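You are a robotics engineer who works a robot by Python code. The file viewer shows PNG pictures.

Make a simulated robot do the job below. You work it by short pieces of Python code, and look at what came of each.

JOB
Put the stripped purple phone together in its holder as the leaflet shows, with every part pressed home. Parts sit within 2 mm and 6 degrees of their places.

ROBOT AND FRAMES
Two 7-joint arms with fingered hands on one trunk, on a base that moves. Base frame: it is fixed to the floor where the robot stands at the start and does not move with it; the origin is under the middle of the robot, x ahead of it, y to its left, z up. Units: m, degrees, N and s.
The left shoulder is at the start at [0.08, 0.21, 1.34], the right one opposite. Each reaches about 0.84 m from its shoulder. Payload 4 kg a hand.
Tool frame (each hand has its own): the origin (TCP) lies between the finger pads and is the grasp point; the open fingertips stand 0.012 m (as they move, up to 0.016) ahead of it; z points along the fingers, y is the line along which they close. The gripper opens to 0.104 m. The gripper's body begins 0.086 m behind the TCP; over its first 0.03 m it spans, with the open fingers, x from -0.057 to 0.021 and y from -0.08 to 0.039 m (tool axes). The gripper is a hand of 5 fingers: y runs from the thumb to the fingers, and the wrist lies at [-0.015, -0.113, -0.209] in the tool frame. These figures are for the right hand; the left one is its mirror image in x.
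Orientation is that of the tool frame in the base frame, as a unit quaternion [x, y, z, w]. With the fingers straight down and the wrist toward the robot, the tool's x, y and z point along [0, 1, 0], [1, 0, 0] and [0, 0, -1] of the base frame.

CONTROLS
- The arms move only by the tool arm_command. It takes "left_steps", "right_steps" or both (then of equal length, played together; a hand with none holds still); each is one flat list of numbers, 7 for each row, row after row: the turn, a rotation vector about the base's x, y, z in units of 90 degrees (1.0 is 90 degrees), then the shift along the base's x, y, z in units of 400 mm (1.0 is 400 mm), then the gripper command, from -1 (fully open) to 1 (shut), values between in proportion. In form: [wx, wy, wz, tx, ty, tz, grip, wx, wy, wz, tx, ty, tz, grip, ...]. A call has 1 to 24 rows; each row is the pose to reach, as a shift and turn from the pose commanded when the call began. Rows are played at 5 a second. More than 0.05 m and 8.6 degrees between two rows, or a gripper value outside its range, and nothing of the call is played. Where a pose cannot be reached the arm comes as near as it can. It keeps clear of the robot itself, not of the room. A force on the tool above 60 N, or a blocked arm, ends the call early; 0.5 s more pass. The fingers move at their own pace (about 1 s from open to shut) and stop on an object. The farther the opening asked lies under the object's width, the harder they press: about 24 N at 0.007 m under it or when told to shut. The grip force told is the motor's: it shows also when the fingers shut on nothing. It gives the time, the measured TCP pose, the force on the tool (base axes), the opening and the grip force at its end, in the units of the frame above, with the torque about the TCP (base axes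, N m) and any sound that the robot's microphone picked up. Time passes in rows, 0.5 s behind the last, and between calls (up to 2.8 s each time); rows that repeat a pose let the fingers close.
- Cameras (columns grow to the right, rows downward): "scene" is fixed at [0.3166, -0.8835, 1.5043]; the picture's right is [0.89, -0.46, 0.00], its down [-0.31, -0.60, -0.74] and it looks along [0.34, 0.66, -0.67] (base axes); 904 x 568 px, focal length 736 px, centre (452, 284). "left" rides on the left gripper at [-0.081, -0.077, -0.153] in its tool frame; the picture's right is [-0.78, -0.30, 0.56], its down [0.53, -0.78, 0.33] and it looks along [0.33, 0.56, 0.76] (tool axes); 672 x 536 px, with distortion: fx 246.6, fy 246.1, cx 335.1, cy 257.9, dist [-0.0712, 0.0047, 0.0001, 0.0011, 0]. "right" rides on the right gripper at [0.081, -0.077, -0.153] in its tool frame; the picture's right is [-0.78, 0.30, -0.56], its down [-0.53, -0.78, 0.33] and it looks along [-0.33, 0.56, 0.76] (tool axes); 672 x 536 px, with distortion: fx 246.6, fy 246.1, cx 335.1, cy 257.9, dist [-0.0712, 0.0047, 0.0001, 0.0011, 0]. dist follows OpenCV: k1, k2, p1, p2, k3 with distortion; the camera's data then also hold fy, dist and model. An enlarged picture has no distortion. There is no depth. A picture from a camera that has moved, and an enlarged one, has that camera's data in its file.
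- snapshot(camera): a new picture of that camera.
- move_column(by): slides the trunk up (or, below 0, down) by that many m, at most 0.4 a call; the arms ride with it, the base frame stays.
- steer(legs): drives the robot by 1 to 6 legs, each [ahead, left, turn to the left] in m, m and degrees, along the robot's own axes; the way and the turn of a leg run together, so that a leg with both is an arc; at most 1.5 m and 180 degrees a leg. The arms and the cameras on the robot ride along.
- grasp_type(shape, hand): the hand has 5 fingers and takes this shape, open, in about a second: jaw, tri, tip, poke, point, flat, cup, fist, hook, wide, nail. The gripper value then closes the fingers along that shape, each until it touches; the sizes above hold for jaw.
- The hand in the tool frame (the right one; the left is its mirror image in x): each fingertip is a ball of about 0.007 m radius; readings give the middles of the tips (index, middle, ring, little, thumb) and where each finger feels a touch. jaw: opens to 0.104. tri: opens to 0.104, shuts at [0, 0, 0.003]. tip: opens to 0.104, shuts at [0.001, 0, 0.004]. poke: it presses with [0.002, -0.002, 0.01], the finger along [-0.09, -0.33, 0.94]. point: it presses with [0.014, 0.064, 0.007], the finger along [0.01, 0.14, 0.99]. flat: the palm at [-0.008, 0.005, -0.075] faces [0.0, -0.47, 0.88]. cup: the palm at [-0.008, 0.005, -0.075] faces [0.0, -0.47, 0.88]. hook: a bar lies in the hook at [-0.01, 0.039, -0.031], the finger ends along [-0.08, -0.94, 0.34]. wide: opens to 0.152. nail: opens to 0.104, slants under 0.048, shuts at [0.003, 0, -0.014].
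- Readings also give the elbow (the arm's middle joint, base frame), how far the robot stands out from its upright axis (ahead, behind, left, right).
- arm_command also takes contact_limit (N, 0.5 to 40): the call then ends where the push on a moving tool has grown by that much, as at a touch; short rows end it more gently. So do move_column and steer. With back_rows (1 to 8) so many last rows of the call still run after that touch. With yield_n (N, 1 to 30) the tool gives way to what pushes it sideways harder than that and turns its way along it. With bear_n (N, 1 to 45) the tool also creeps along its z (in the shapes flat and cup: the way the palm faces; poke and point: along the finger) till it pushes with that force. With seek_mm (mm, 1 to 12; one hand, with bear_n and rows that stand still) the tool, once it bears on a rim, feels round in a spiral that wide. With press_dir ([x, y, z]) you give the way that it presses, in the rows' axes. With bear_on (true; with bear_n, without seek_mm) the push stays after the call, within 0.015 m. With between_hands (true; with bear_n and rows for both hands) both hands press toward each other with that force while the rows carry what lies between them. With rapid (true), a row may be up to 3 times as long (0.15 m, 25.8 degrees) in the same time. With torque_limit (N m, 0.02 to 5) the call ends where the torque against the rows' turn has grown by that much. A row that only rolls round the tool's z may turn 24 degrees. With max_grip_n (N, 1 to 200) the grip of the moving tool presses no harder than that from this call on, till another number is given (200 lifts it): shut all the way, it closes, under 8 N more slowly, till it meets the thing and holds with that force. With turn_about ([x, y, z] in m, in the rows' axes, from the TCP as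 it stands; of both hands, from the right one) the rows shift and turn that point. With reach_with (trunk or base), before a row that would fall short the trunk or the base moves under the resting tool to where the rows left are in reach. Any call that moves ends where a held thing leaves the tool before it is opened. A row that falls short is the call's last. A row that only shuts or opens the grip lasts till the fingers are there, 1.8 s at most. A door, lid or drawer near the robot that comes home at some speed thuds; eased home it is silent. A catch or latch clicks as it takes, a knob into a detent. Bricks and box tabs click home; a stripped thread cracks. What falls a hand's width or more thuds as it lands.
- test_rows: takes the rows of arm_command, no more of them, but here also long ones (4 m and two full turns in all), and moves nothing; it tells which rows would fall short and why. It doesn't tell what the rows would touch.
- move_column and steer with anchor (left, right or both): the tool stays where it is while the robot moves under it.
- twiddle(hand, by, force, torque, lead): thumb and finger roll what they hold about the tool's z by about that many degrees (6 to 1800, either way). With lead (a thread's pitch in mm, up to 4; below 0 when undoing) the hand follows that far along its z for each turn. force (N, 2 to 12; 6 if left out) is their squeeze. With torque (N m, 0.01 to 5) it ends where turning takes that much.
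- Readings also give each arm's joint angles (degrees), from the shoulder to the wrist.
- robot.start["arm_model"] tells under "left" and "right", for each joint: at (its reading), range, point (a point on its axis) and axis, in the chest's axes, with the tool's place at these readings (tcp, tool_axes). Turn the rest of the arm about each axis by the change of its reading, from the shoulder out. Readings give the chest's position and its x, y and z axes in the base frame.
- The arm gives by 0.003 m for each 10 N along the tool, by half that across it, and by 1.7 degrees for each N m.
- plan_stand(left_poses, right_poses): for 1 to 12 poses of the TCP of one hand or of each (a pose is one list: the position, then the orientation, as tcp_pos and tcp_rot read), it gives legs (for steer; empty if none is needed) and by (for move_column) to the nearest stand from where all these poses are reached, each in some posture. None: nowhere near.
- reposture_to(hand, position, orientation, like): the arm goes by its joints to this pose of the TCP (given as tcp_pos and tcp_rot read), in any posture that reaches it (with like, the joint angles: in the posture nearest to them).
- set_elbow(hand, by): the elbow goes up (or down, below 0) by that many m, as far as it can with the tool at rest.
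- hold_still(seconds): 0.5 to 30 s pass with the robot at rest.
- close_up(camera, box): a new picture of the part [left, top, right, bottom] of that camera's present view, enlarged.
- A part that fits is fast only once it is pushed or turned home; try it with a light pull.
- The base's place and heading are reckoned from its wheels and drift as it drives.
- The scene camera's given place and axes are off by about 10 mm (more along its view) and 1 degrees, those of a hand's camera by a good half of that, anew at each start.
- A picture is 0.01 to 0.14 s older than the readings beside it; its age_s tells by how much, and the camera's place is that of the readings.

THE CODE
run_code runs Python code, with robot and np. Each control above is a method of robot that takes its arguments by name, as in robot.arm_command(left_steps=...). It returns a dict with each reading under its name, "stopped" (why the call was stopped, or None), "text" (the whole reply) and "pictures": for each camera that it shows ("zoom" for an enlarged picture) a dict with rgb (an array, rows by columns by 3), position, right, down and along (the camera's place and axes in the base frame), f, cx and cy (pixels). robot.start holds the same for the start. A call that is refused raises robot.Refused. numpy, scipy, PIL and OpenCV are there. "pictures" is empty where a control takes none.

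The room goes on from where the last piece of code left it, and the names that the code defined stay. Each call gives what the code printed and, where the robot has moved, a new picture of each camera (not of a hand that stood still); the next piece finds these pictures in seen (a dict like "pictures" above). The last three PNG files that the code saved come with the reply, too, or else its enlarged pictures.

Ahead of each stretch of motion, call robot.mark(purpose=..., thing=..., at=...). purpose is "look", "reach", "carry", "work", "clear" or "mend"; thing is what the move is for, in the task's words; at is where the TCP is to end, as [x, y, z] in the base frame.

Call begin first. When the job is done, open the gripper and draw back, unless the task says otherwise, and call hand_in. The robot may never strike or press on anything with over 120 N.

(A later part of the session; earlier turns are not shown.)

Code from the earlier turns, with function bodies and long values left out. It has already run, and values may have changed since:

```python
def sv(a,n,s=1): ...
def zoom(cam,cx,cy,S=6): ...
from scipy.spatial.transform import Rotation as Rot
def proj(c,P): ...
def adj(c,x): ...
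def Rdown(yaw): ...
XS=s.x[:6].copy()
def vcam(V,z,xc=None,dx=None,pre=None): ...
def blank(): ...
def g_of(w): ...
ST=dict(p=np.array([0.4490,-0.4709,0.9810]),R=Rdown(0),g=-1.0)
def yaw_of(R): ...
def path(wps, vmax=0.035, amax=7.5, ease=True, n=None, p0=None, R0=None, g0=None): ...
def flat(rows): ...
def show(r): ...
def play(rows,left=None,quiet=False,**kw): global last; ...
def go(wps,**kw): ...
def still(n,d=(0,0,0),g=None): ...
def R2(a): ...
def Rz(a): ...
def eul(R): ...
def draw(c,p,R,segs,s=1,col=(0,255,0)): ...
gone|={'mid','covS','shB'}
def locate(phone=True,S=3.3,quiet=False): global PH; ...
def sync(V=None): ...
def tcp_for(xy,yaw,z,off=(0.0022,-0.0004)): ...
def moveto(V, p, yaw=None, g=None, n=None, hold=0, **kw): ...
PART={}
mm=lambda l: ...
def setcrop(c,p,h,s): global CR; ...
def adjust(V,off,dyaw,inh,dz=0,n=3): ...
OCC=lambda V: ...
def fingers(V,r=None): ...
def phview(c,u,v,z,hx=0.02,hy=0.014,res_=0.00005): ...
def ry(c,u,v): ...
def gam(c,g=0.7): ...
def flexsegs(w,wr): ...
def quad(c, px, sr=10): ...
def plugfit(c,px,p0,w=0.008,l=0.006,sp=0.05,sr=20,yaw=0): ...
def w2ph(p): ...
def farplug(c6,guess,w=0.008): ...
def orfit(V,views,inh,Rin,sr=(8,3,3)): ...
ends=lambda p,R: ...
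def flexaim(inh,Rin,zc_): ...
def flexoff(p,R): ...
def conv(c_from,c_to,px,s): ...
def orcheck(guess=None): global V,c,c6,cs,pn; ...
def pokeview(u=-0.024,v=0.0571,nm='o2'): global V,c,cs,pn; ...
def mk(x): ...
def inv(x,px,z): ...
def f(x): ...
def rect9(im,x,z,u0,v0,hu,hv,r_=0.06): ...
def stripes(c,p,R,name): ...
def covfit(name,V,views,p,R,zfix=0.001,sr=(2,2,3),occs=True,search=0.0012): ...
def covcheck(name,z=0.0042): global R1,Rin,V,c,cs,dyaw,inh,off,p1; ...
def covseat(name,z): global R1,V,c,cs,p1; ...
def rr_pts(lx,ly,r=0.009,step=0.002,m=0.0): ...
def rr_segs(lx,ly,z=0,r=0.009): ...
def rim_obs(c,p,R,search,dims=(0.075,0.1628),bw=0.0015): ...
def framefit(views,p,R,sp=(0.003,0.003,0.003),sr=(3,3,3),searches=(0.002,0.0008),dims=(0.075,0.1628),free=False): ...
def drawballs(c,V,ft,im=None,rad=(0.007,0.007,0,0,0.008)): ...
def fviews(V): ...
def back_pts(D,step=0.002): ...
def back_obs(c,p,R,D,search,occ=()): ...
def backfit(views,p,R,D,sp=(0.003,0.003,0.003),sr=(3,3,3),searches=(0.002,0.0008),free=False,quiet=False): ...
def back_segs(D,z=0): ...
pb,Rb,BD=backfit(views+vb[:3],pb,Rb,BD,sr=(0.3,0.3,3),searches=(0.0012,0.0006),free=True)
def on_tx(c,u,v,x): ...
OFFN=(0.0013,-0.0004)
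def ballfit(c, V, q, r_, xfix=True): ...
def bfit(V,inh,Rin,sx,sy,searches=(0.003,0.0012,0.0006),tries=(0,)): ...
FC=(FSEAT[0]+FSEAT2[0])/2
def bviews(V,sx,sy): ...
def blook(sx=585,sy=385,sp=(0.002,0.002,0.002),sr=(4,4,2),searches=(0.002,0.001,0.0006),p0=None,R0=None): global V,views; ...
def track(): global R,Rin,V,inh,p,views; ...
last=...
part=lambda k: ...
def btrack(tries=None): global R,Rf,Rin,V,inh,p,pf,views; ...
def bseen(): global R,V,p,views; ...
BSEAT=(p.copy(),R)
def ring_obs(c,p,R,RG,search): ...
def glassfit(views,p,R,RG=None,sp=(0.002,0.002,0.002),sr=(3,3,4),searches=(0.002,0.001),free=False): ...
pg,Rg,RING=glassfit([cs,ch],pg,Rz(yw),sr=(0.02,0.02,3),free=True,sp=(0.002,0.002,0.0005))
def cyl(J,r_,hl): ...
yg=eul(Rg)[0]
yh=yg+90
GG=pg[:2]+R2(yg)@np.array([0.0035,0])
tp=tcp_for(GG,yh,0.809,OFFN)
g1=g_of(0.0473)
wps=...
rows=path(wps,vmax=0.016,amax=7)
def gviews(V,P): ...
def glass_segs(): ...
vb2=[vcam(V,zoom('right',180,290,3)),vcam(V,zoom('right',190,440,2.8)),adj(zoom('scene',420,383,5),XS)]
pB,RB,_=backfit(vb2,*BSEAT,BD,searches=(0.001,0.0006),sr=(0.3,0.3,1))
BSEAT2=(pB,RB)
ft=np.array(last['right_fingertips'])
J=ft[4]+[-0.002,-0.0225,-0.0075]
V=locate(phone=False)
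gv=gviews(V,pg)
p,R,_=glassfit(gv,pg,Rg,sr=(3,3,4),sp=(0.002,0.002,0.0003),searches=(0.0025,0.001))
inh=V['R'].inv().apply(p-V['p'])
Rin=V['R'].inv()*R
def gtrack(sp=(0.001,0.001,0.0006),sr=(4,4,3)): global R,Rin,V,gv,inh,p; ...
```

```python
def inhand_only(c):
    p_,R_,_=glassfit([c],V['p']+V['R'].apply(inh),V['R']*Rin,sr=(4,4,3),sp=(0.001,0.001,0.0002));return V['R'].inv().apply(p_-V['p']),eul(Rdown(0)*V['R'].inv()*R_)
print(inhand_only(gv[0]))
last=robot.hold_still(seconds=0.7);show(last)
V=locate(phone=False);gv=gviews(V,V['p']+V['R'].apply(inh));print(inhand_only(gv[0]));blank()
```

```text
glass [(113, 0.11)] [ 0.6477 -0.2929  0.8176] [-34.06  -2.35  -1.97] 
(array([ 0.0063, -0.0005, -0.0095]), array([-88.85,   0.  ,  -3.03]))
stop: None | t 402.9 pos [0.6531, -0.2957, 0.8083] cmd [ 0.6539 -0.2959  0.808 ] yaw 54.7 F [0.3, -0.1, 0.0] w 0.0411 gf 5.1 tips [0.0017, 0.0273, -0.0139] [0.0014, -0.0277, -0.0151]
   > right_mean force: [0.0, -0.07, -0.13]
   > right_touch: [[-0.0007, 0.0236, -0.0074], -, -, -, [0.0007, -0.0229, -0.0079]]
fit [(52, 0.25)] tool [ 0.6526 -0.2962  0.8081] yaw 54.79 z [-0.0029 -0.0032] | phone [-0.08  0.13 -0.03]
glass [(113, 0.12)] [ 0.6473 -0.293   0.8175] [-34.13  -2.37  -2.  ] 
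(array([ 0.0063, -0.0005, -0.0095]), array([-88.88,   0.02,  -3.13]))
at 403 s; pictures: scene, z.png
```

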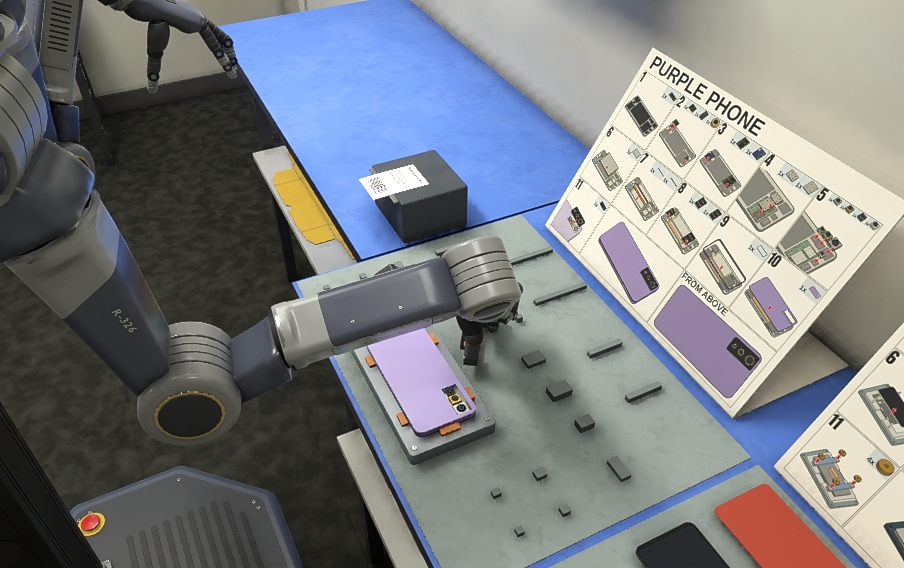

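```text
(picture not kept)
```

```python
cw=adj(zoom('scene',455,402,9),XS);cw2=adj(zoom('scene',420,383,5),XS)
pB,RB,_=backfit([cw,cw2],np.r_[BSEAT2[0][:2],FC[2]+0.0009],Rz(-1.05),BD,searches=(0.001,0.0006),sr=(0.003,0.003,1),sp=(0.002,0.002,0.000002))
WUV=np.array([0.0232,-0.0564,0])
WCW=pB+RB.apply(WUV);WY=eul(RB)[0];print(WCW,WY,[np.round(a+b.apply(WUV),5) for a,b in(BSEAT,BSEAT2)])
sv(draw(cw,pB,RB,back_segs(BD),1.3),'c.png')
p,R,_=glassfit(gv,V['p']+V['R'].apply(inh),V['R']*Rin,sr=(4,4,3),sp=(0.001,0.001,0.0002));inh=V['R'].inv().apply(p-V['p']);Rin=V['R'].inv()*R
sync(V);ST['R']=V['R']
Rt=Rz(WY)*Rin.inv();pt=WCW+[0,0,0.0029+0.006]-Rt.apply(inh);dR=Rt*V['R'].inv();part=lambda k:Rot.from_rotvec(dR.as_rotvec()*k)*V['R']
print(pt,np.degrees(dR.as_rotvec()))
d=pt[:2]-ST['p'][:2]
wps=[(np.r_[ST['p'][:2]+[0.001,0],0.826],None,1),(np.r_[ST['p'][:2]+d*0.15,0.838],part(0.2),1),(np.r_[ST['p'][:2]+d*0.9,0.838],Rt,1),(pt,None,1)]
rows=path(wps,vmax=0.016,amax=6);print(len(rows))
r=play(rows)
gtrack(sp=(0.001,0.001,0.0002));print('off',np.round((p-WCW)*1000,2),'yaw',round(eul(R)[0]-WY,2))
c=gv[0];sv(draw(c,pB,RB,back_segs(BD),draw(c,p,R,glass_segs(),1.5),(255,0,0)),'a.png')
```

```text
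back [(116, 0.43), (216, 0.91)] D [ 77.07 164.93  13.78  32.7  -77.87 -34.96] [ 0.5565 -0.3292  0.8303] [-1.07  0.   -0.  ]
[ 0.5787 -0.386   0.8303] -1.07 [array([ 0.5788, -0.3863,  0.8302]), array([ 0.5788, -0.3861,  0.8302])]
glass [(113, 0.12), (15, 0.13)] [ 0.6473 -0.293   0.8175] [-34.09  -2.39  -1.95] 
[ 0.5844 -0.3858  0.8295] [ 1.2093  2.8851 32.976 ]
11
stop: None | t 405.6 pos [0.5838, -0.385, 0.8285] cmd [ 0.5844 -0.3858  0.8295] yaw 87.9 F [0.3, 0.2, 0.3] w 0.0409 gf 5.2 tips [0.0013, 0.027, -0.0148] [0.0018, -0.0282, -0.0153]
   > right_touch: [[-0.003, 0.0226, -0.0085], -, -, -, [0.0003, -0.0231, -0.0082]]
   > right joints allow a turn about the tool's z of: [290.0, -100.0]
fit [(58, 0.25)] tool [ 0.5843 -0.385   0.8282] yaw 87.81 z [-0.0506  0.0065] | phone [-0.08  0.13 -0.03]
glass [(113, 0.21), (103, 0.17)] [ 0.5784 -0.385   0.8375] [-2.71 -1.55 -0.02] 
in tool [ 6.34 -0.18 -8.98]
off [-0.24  1.    7.2 ] yaw -1.64
at 406 s; pictures: scene, right, c.png, b.png, a.png
```

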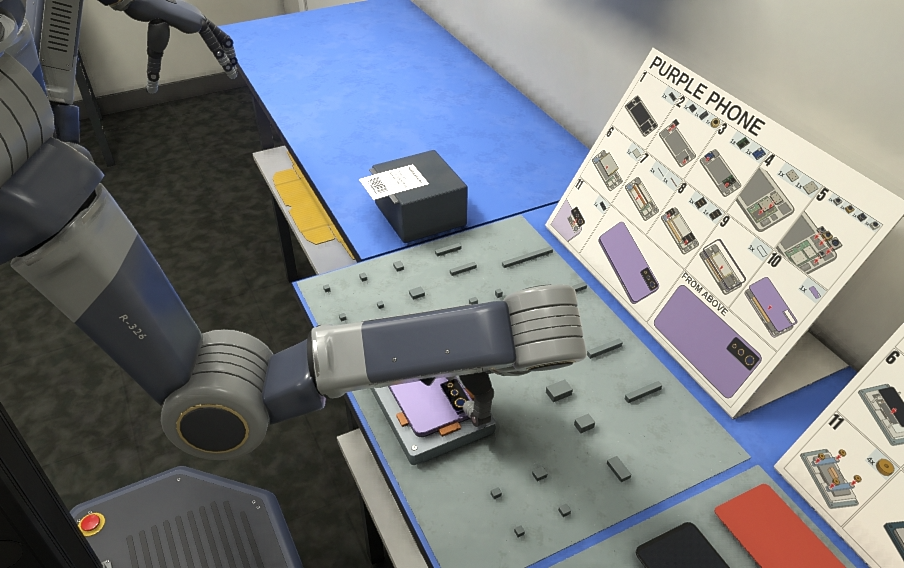

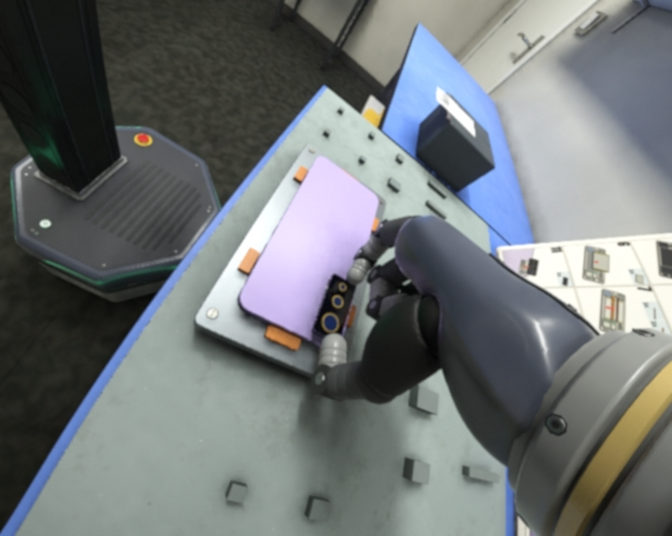

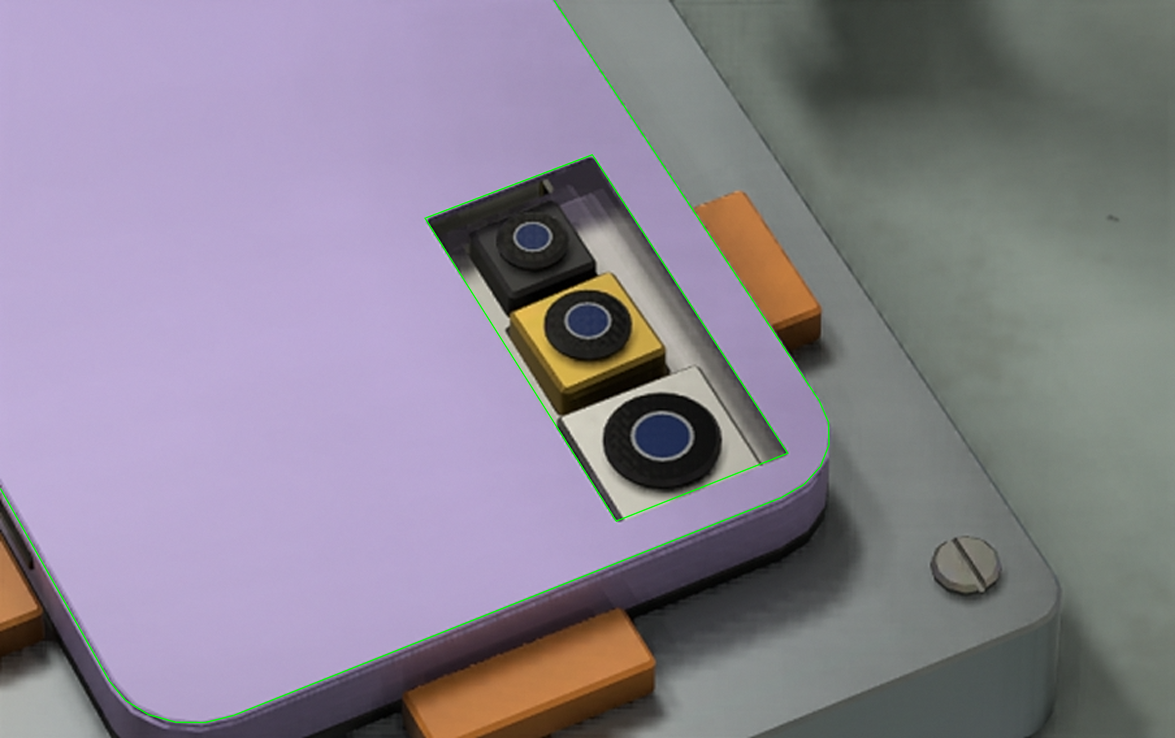

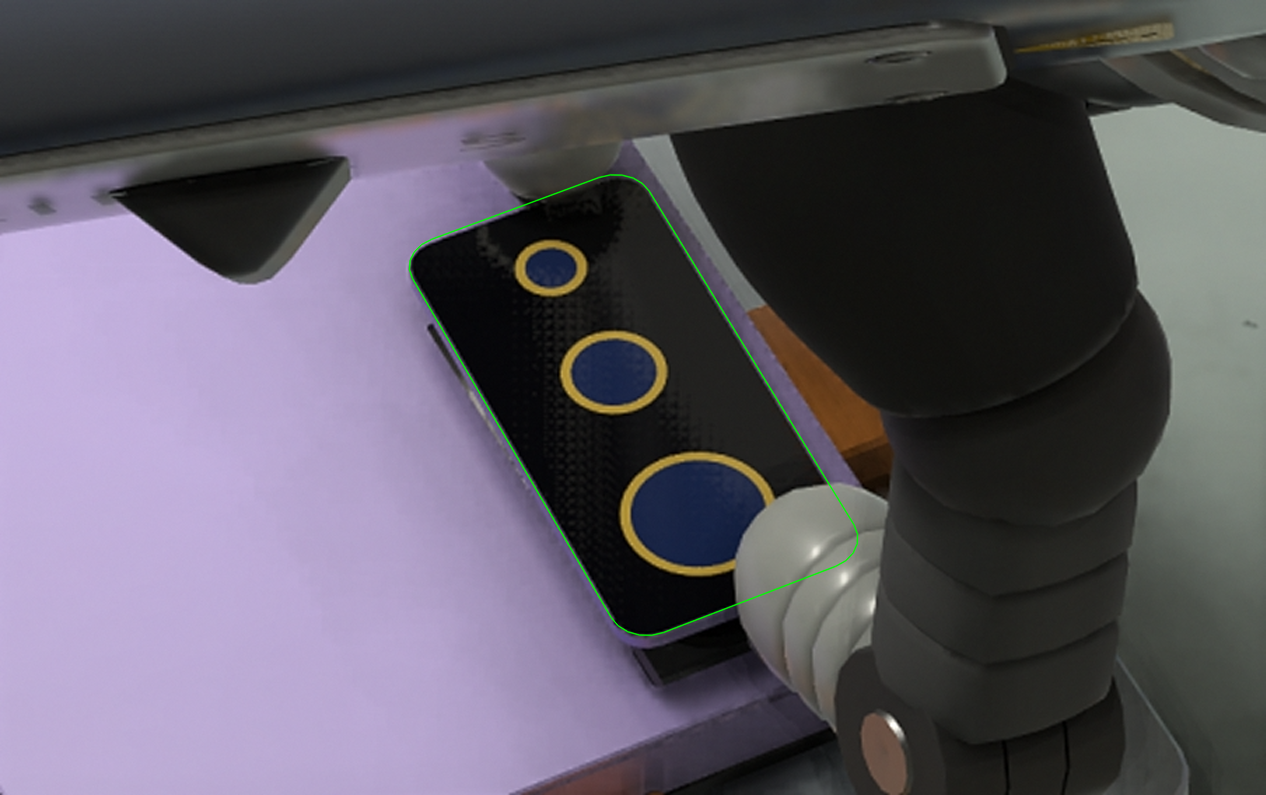

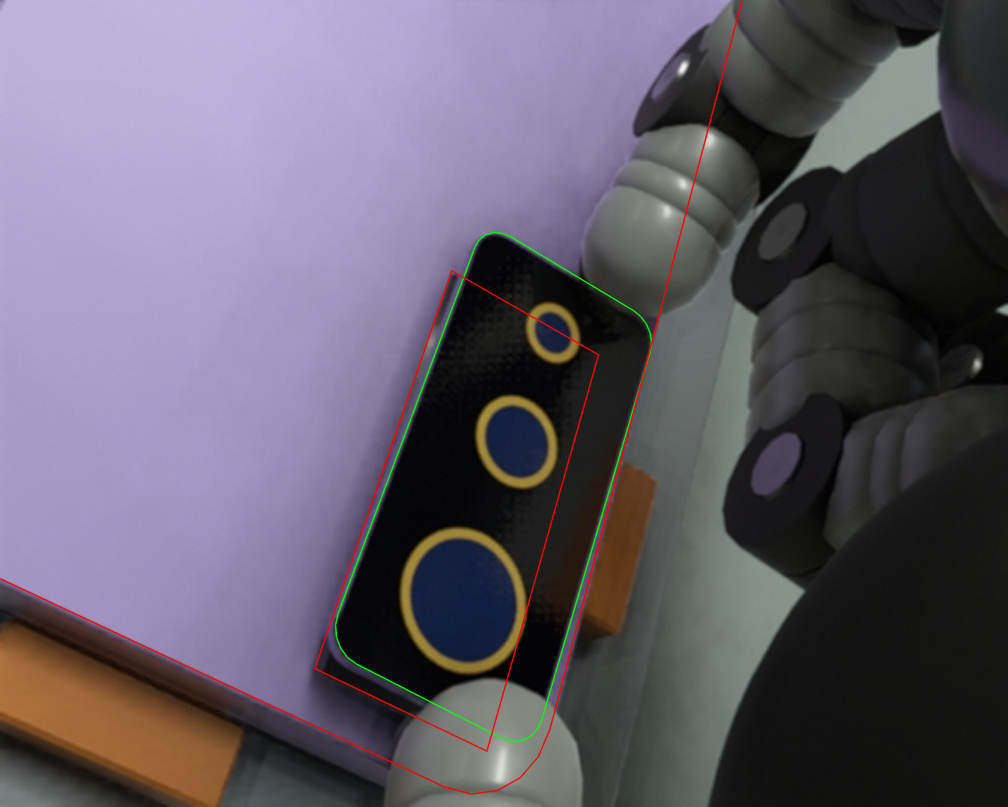

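```python
r=adjust(V,p-WCW,eul(R)[0]-WY,inh,dz=-0.0028,n=3)
gtrack(sp=(0.001,0.001,0.0003));print('off',np.round((p-WCW)*1000,2),'yaw',round(eul(R)[0]-WY,2))
c=gv[0];sv(draw(c,pB,RB,back_segs(BD),draw(c,p,R,glass_segs(),1.5),(255,0,0)),'a.png');blank()
```

```text
stop: None | t 406.5 pos [0.5855, -0.3854, 0.8268] cmd [ 0.5845 -0.3859  0.8254] yaw 89.3 F [0.3, 0.7, 0.4] w 0.0409 gf 4.6 tips [0.0013, 0.027, -0.0148] [0.0018, -0.0282, -0.0153]
   > right_touch: [[-0.002, 0.0232, -0.0082], -, -, -, [0.0016, -0.0234, -0.0079]]
   > right joints allow a turn about the tool's z of: [290.0, -100.0]
fit [(58, 0.23)] tool [ 0.5854 -0.3856  0.8264] yaw 89.21 z [-0.0519  0.0057] | phone [-0.08  0.13 -0.03]
glass [(113, 0.22), (104, 0.14)] [ 0.5795 -0.3858  0.8358] [-1.3  -1.42  0.05] 
in tool [ 6.39 -0.26 -9.07]
off [0.8  0.17 5.47] yaw -0.23
at 406 s; pictures: scene, b.png, a.png, z.png
```

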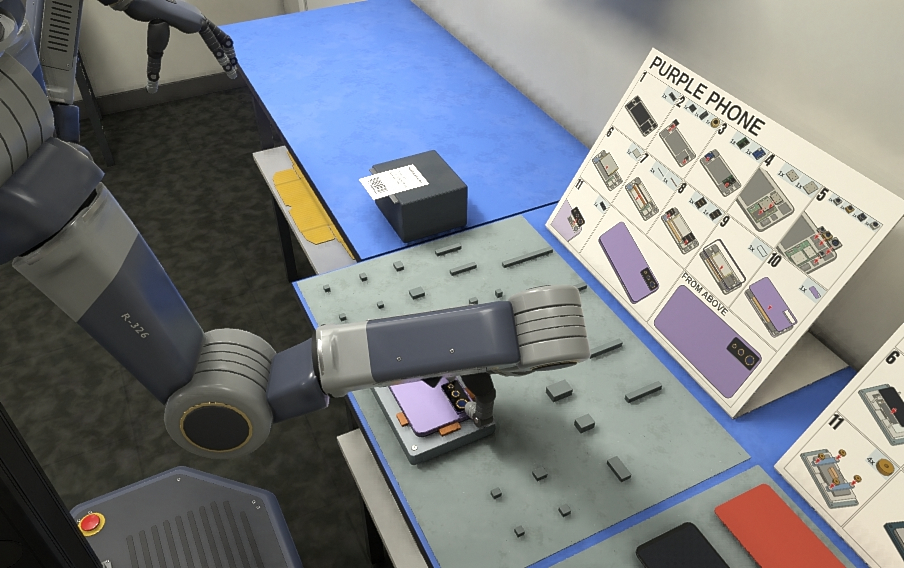

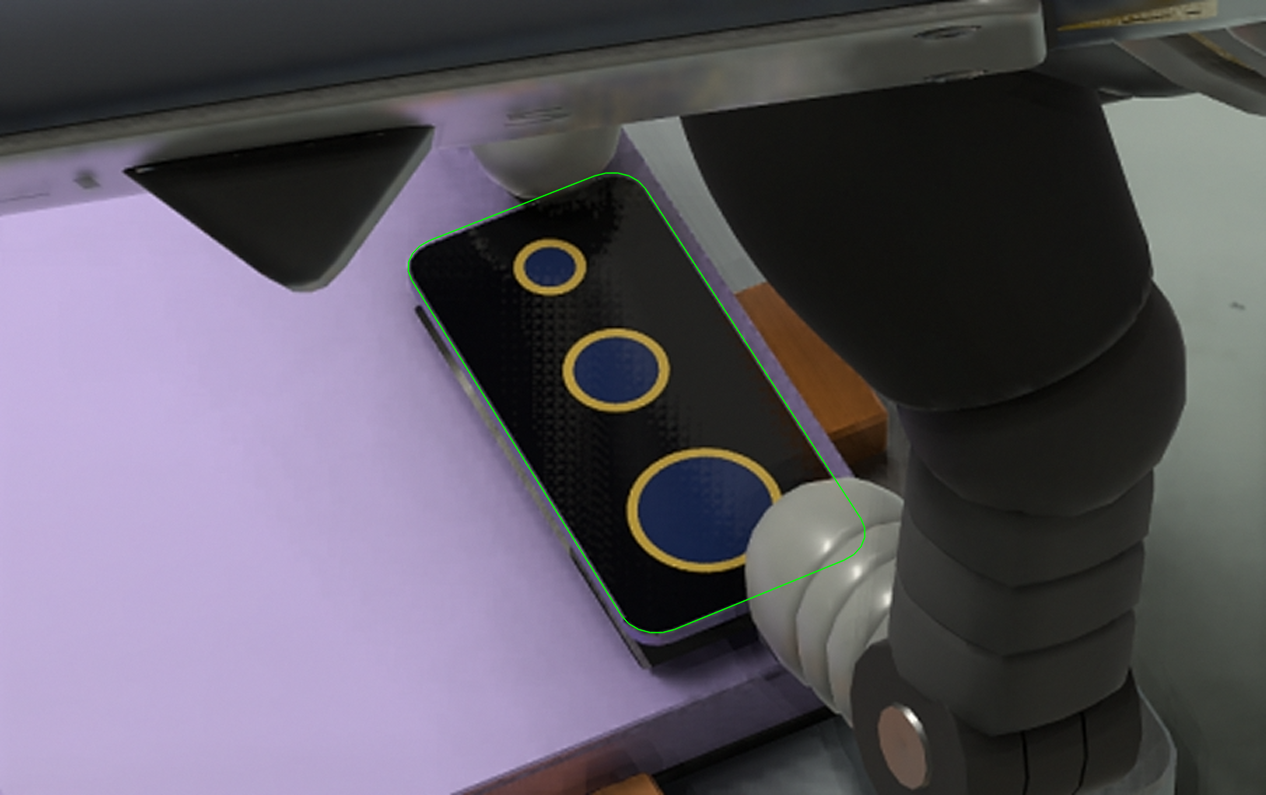

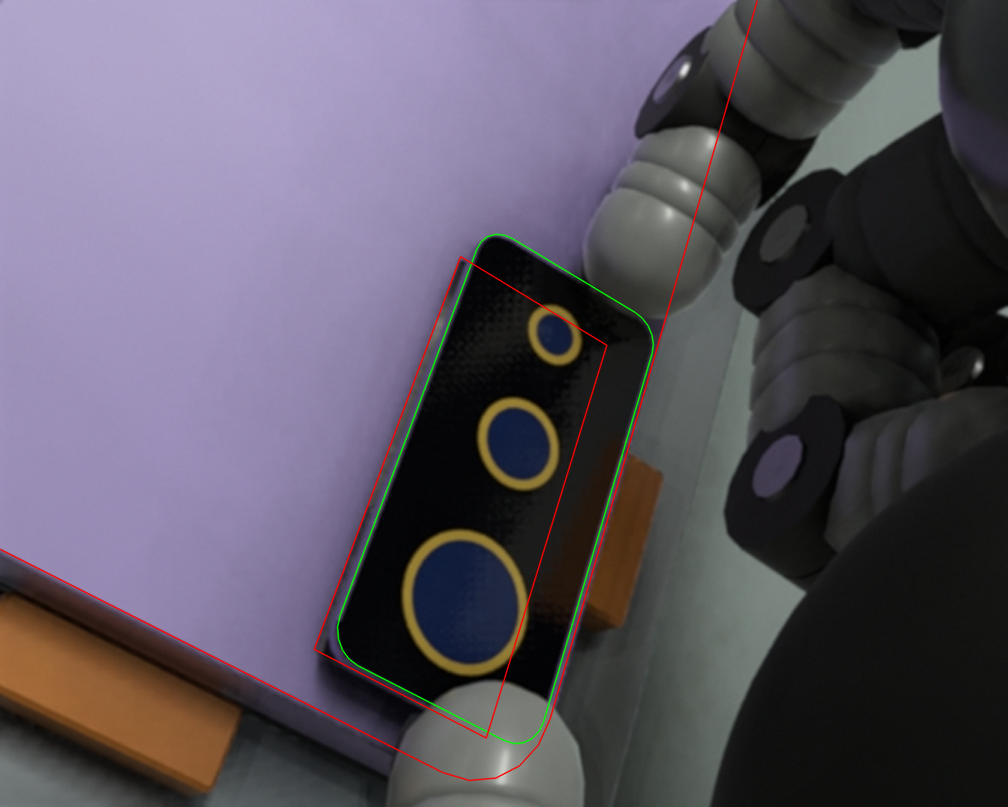

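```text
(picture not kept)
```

```python
sync(V);d=np.array([-0.0006,-0.0001])
r=play([[0,0,0,*d,-0.0008,1],[0,0,0,*d,-0.0018,1],[0,0,0,*d,-0.0022,1],[0,0,0,*d,-0.0022,1]],bear_n=2,press_dir=[0,0,-1])
gtrack(sp=(0.001,0.001,0.0005));print('off',np.round((p-WCW)*1000,2),'yaw',round(eul(R)[0]-WY,2))
c=gv[0];sv(draw(c,pB,RB,back_segs(BD),draw(c,p,R,glass_segs(),1.5),(255,0,0)),'a.png');blank()
```

```text
stop: None | t 407.4 pos [0.5842, -0.3868, 0.823] cmd [ 0.5848 -0.3857  0.823 ] yaw 89.2 F [0.0, -0.4, 2.4] w 0.0409 gf 5.0 tips [0.0013, 0.027, -0.0148] [0.0018, -0.0282, -0.0153]
   > right_touch: [[-0.0003, 0.0232, -0.0084], -, -, -, [-0.0002, -0.0236, -0.0064]]
   > right joints allow a turn about the tool's z of: [290.0, -100.0]
   > heard: snap
fit [(46, 0.14)] tool [ 0.5844 -0.3857  0.8229] yaw 89.20 z [-0.0522  0.0055] | phone [-0.08  0.13 -0.03]
glass [(113, 0.2), (104, 0.15)] [ 0.5785 -0.386   0.8324] [-1.39 -0.29  0.14] 
in tool [ 6.39 -0.32 -9.18]
off [-0.13  0.03  2.08] yaw -0.32
at 407 s; pictures: scene, right, b.png, a.png, z.png
```

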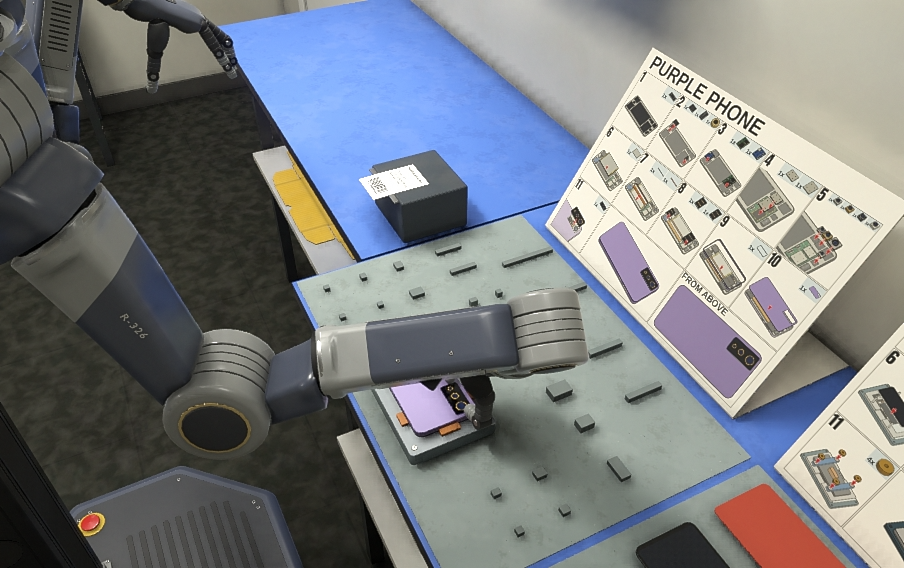

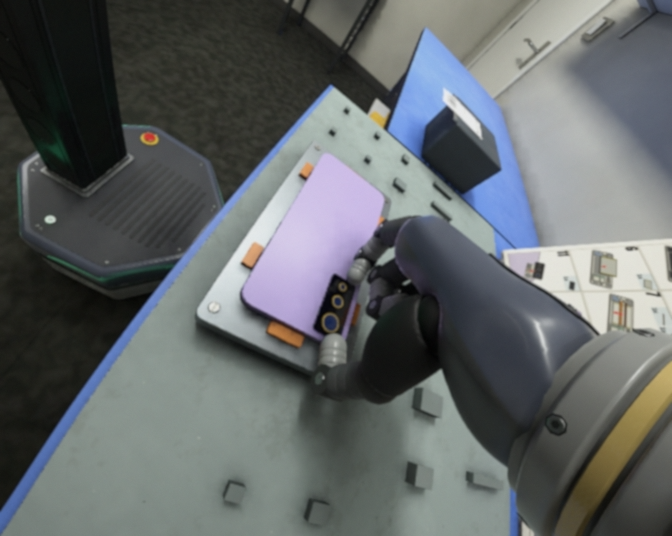

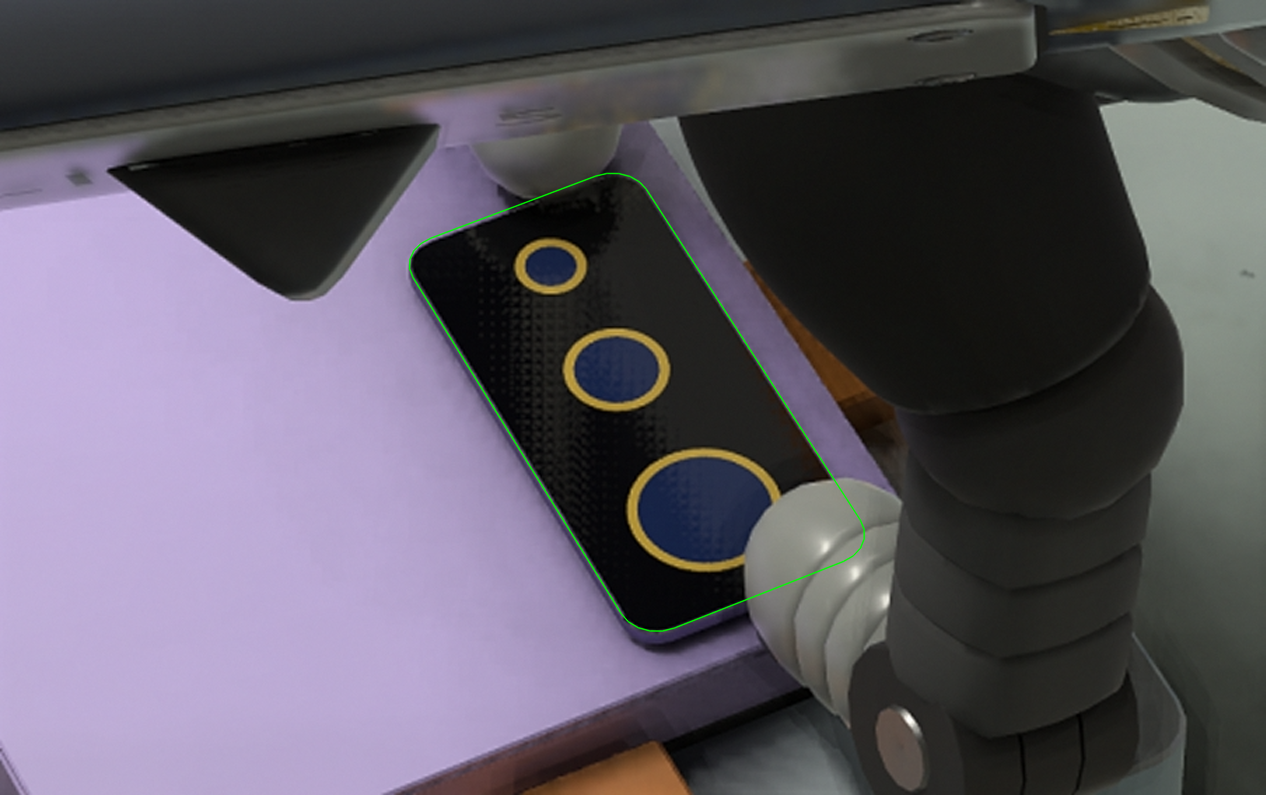

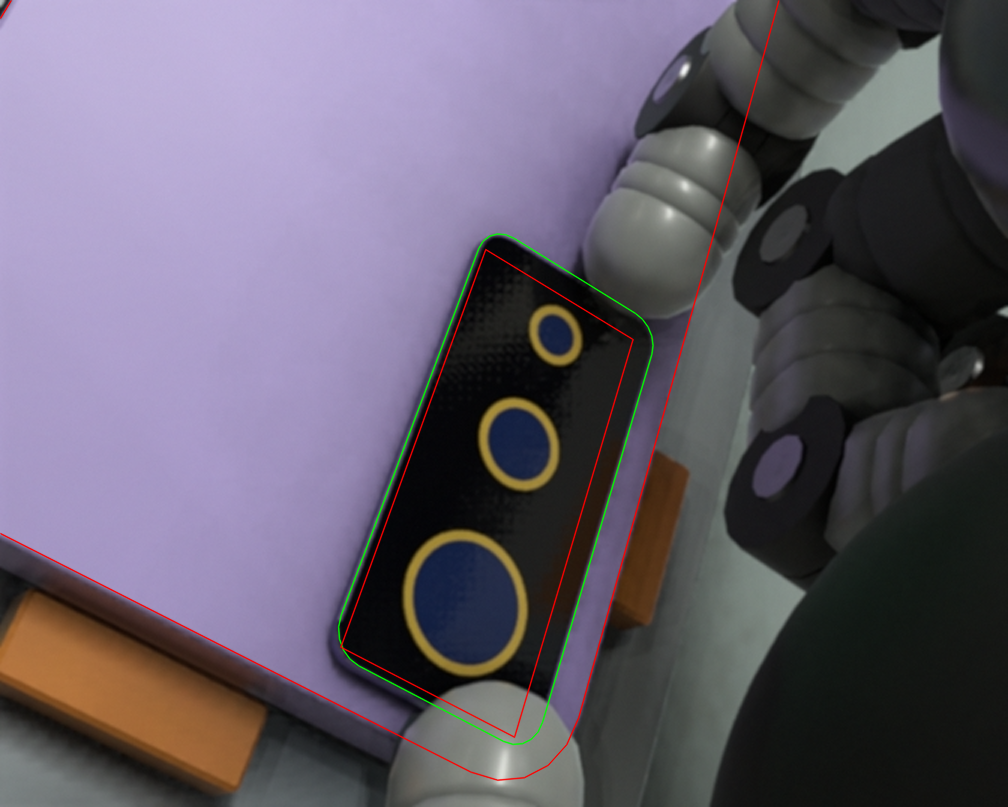

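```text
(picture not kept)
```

```python
GP,GR=p.copy(),R
sync(V);ST['p'][2]-=0.001
robot.mark(purpose='clear',thing='camera glass',at=[float(V['p'][0]),float(V['p'][1]),0.831])
g1=g_of(0.0472)
play([[0,0,0,0,0,0.0009,g1],[0,0,0,0,0,0.0015,g1],[0,0,0,0,0,0.005,g1],[0,0,0,0,0,0.009,g1]],max_grip_n=200)
V=locate(phone=False);gv=gviews(V,GP);p,R,_=glassfit(gv,GP,GR,sr=(2,2,2),sp=(0.001,0.001,0.001));print('off',np.round((p-WCW)*1000,2),'yaw',round(eul(R)[0]-WY,2))
GP,GR=p.copy(),R
sync(V);ST['R']=V['R']
tp=tcp_for(GP[:2],89.0,GP[2]-0.0071+0.0028,(0.0018,-0.0005));print(tp)
robot.mark(purpose='work',thing='camera glass',at=[float(tp[0]),float(tp[1]),float(GP[2]-0.0071)])
g2=g_of(0.024)
go([(np.r_[tp[:2],tp[2]+0.002],89.0,g2),(tp,None,g2)],n=4)
r=play([[0,0,0,0,0,-0.0018,g2]]+still(5,(0,0,-0.003)),bear_n=10,press_dir=[0,0,-1])
V=locate(phone=False);gv=gviews(V,GP);p,R,_=glassfit(gv,GP,GR,sr=(2,2,2),sp=(0.001,0.001,0.001));print('off',np.round((p-WCW)*1000,2),'yaw',round(eul(R)[0]-WY,2))
for c,n in zip(gv,('a.png','b.png')): sv(draw(c,p,R,glass_segs(),1.4),n)
blank()
```

```text
stop: None | t 409.1 pos [0.5855, -0.3853, 0.8333] cmd [ 0.5844 -0.3857  0.8309] yaw 89.3 F [0.4, 0.2, -0.7] w 0.0446 gf 0.0 tips [0.001, 0.0299, -0.0141] [0.001, -0.0312, -0.0137]
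   > right joints allow a turn about the tool's z of: [300.0, -100.0]
fit [(58, 0.2)] tool [ 0.5852 -0.3856  0.8318] yaw 89.23 z [-0.0522  0.0055] | phone [-0.08  0.13 -0.03]
glass [(113, 0.23), (113, 0.14)] [ 0.5787 -0.3861  0.8322] [-1.43 -0.39  0.11] 
off [ 0.04 -0.11  1.85] yaw -0.36
[ 0.5805 -0.3857  0.8279]
stop: None | t 410.4 pos [0.58, -0.386, 0.8269] cmd [ 0.5805 -0.3857  0.8279] yaw 89.2 F [-0.1, 0.1, -0.1] w 0.0255 gf 3.7 tips [0.0015, 0.0185, -0.0139] [0.0022, -0.0206, -0.0159]
   > right joints allow a turn about the tool's z of: [300.0, -110.0]
stop: None | t 412.1 pos [0.5801, -0.3852, 0.8242] cmd [ 0.5805 -0.3857  0.8242] yaw 89.3 F [-0.1, 0.8, 11.3] w 0.0236 gf 0.1 tips [0.0015, 0.0186, -0.0136] [0.0022, -0.0206, -0.0159]
   > right_mean force: [-0.2, 0.41, 11.81]
   > right_touch: [[0.0064, 0.0143, -0.0071], -, -, -, [0.0027, -0.0204, -0.0073]]
   > right joints allow a turn about the tool's z of: [200.0, -110.0]
fit [(56, 0.17)] tool [ 0.5806 -0.3851  0.824 ] yaw 89.32 z [ 0.0007 -0.0005] | phone [-0.08  0.13 -0.03]
glass [(59, 0.1), (49, 0.17)] [ 0.5787 -0.3861  0.8317] [-1.51 -0.3   0.12] 
off [ 0.1  -0.07  1.36] yaw -0.44
at 412 s; pictures: scene, right, a.png, b.png, z.png
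```

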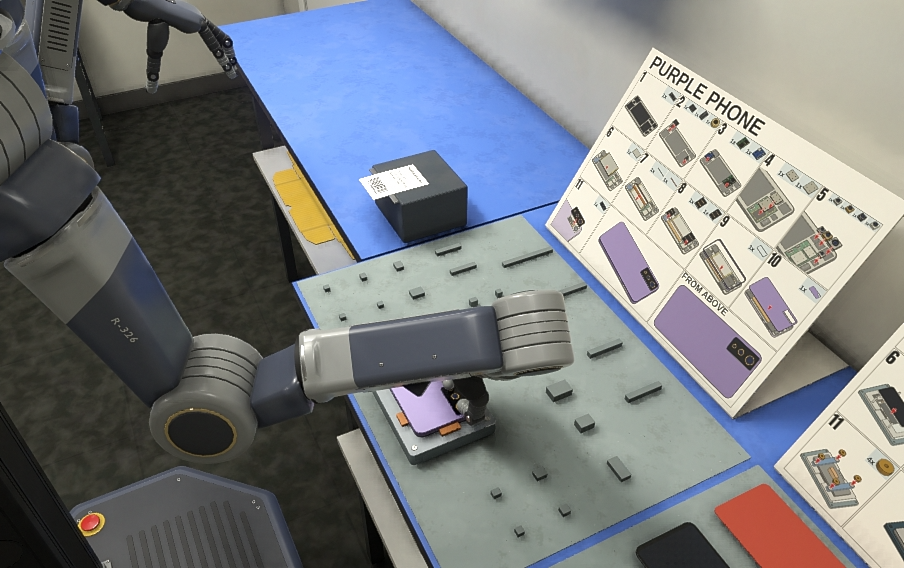

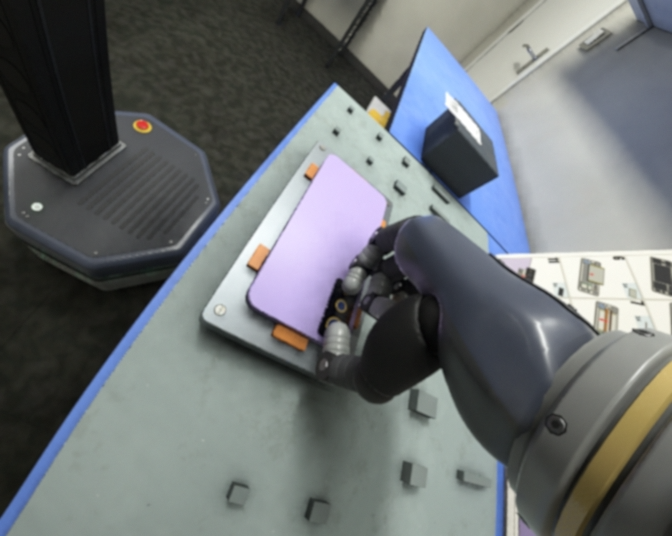

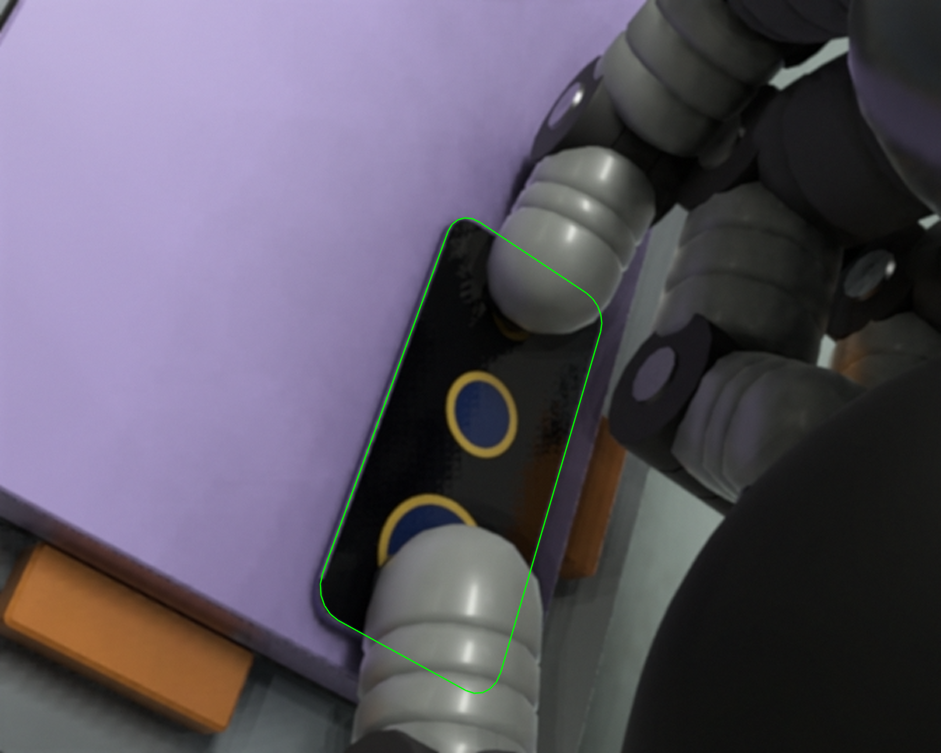

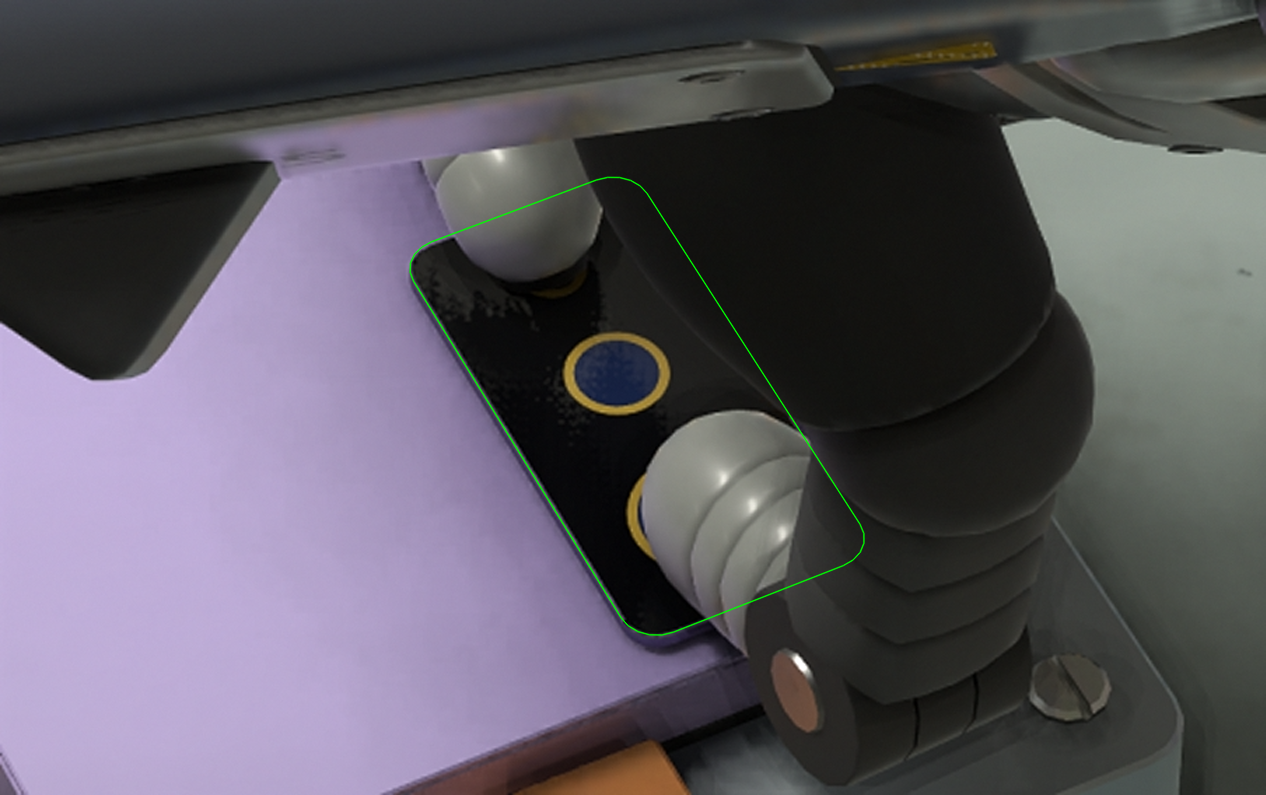

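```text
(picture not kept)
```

```python
sync(V);ST['p'][2]-=0.00048*11.5
tp=np.array([0.545,-0.27,0.95])
robot.mark(purpose='clear',thing='phone',at=[float(a) for a in tp])
wps=[(np.r_[ST['p'][:2],0.842],None,None),(np.r_[ST['p'][:2]+[-0.004,0.012],0.875],78,g_of(0.045)),(tp,25,-1)]
rows=path(wps,vmax=0.025,amax=7.5);print(len(rows),robot.test_rows(right_steps=flat(rows))['text'][:60])
r=play(rows)
V=locate(phone=False)
cw=adj(zoom('scene',455,402,9),XS);cw2=adj(zoom('scene',420,383,4.6),XS)
sv(cw2['rgb'],'a.png',1.6);sv(cw['rgb'],'b.png',1.5);blank()
```

```text
12 every row is in reach
right fingertips at the last pose, as 
stop: None | t 415.1 pos [0.5432, -0.2692, 0.9515] cmd [ 0.545 -0.27   0.95 ] yaw 25.2 F [-0.1, -0.5, 0.3] w 0.1036 gf 0.0 tips [-0.0001, 0.059, 0.0019] [0.0001, -0.0597, 0.0023]
   > right joints allow a turn about the tool's z of: [70.0, -210.0]
fit [(26, 0.16)] tool [ 0.5452 -0.2712  0.9507] yaw 25.12 z [-0.0036 -0.004 ] | phone [-0.08  0.13 -0.03]
at 415 s; pictures: scene, right, a.png, b.png, z.png
```

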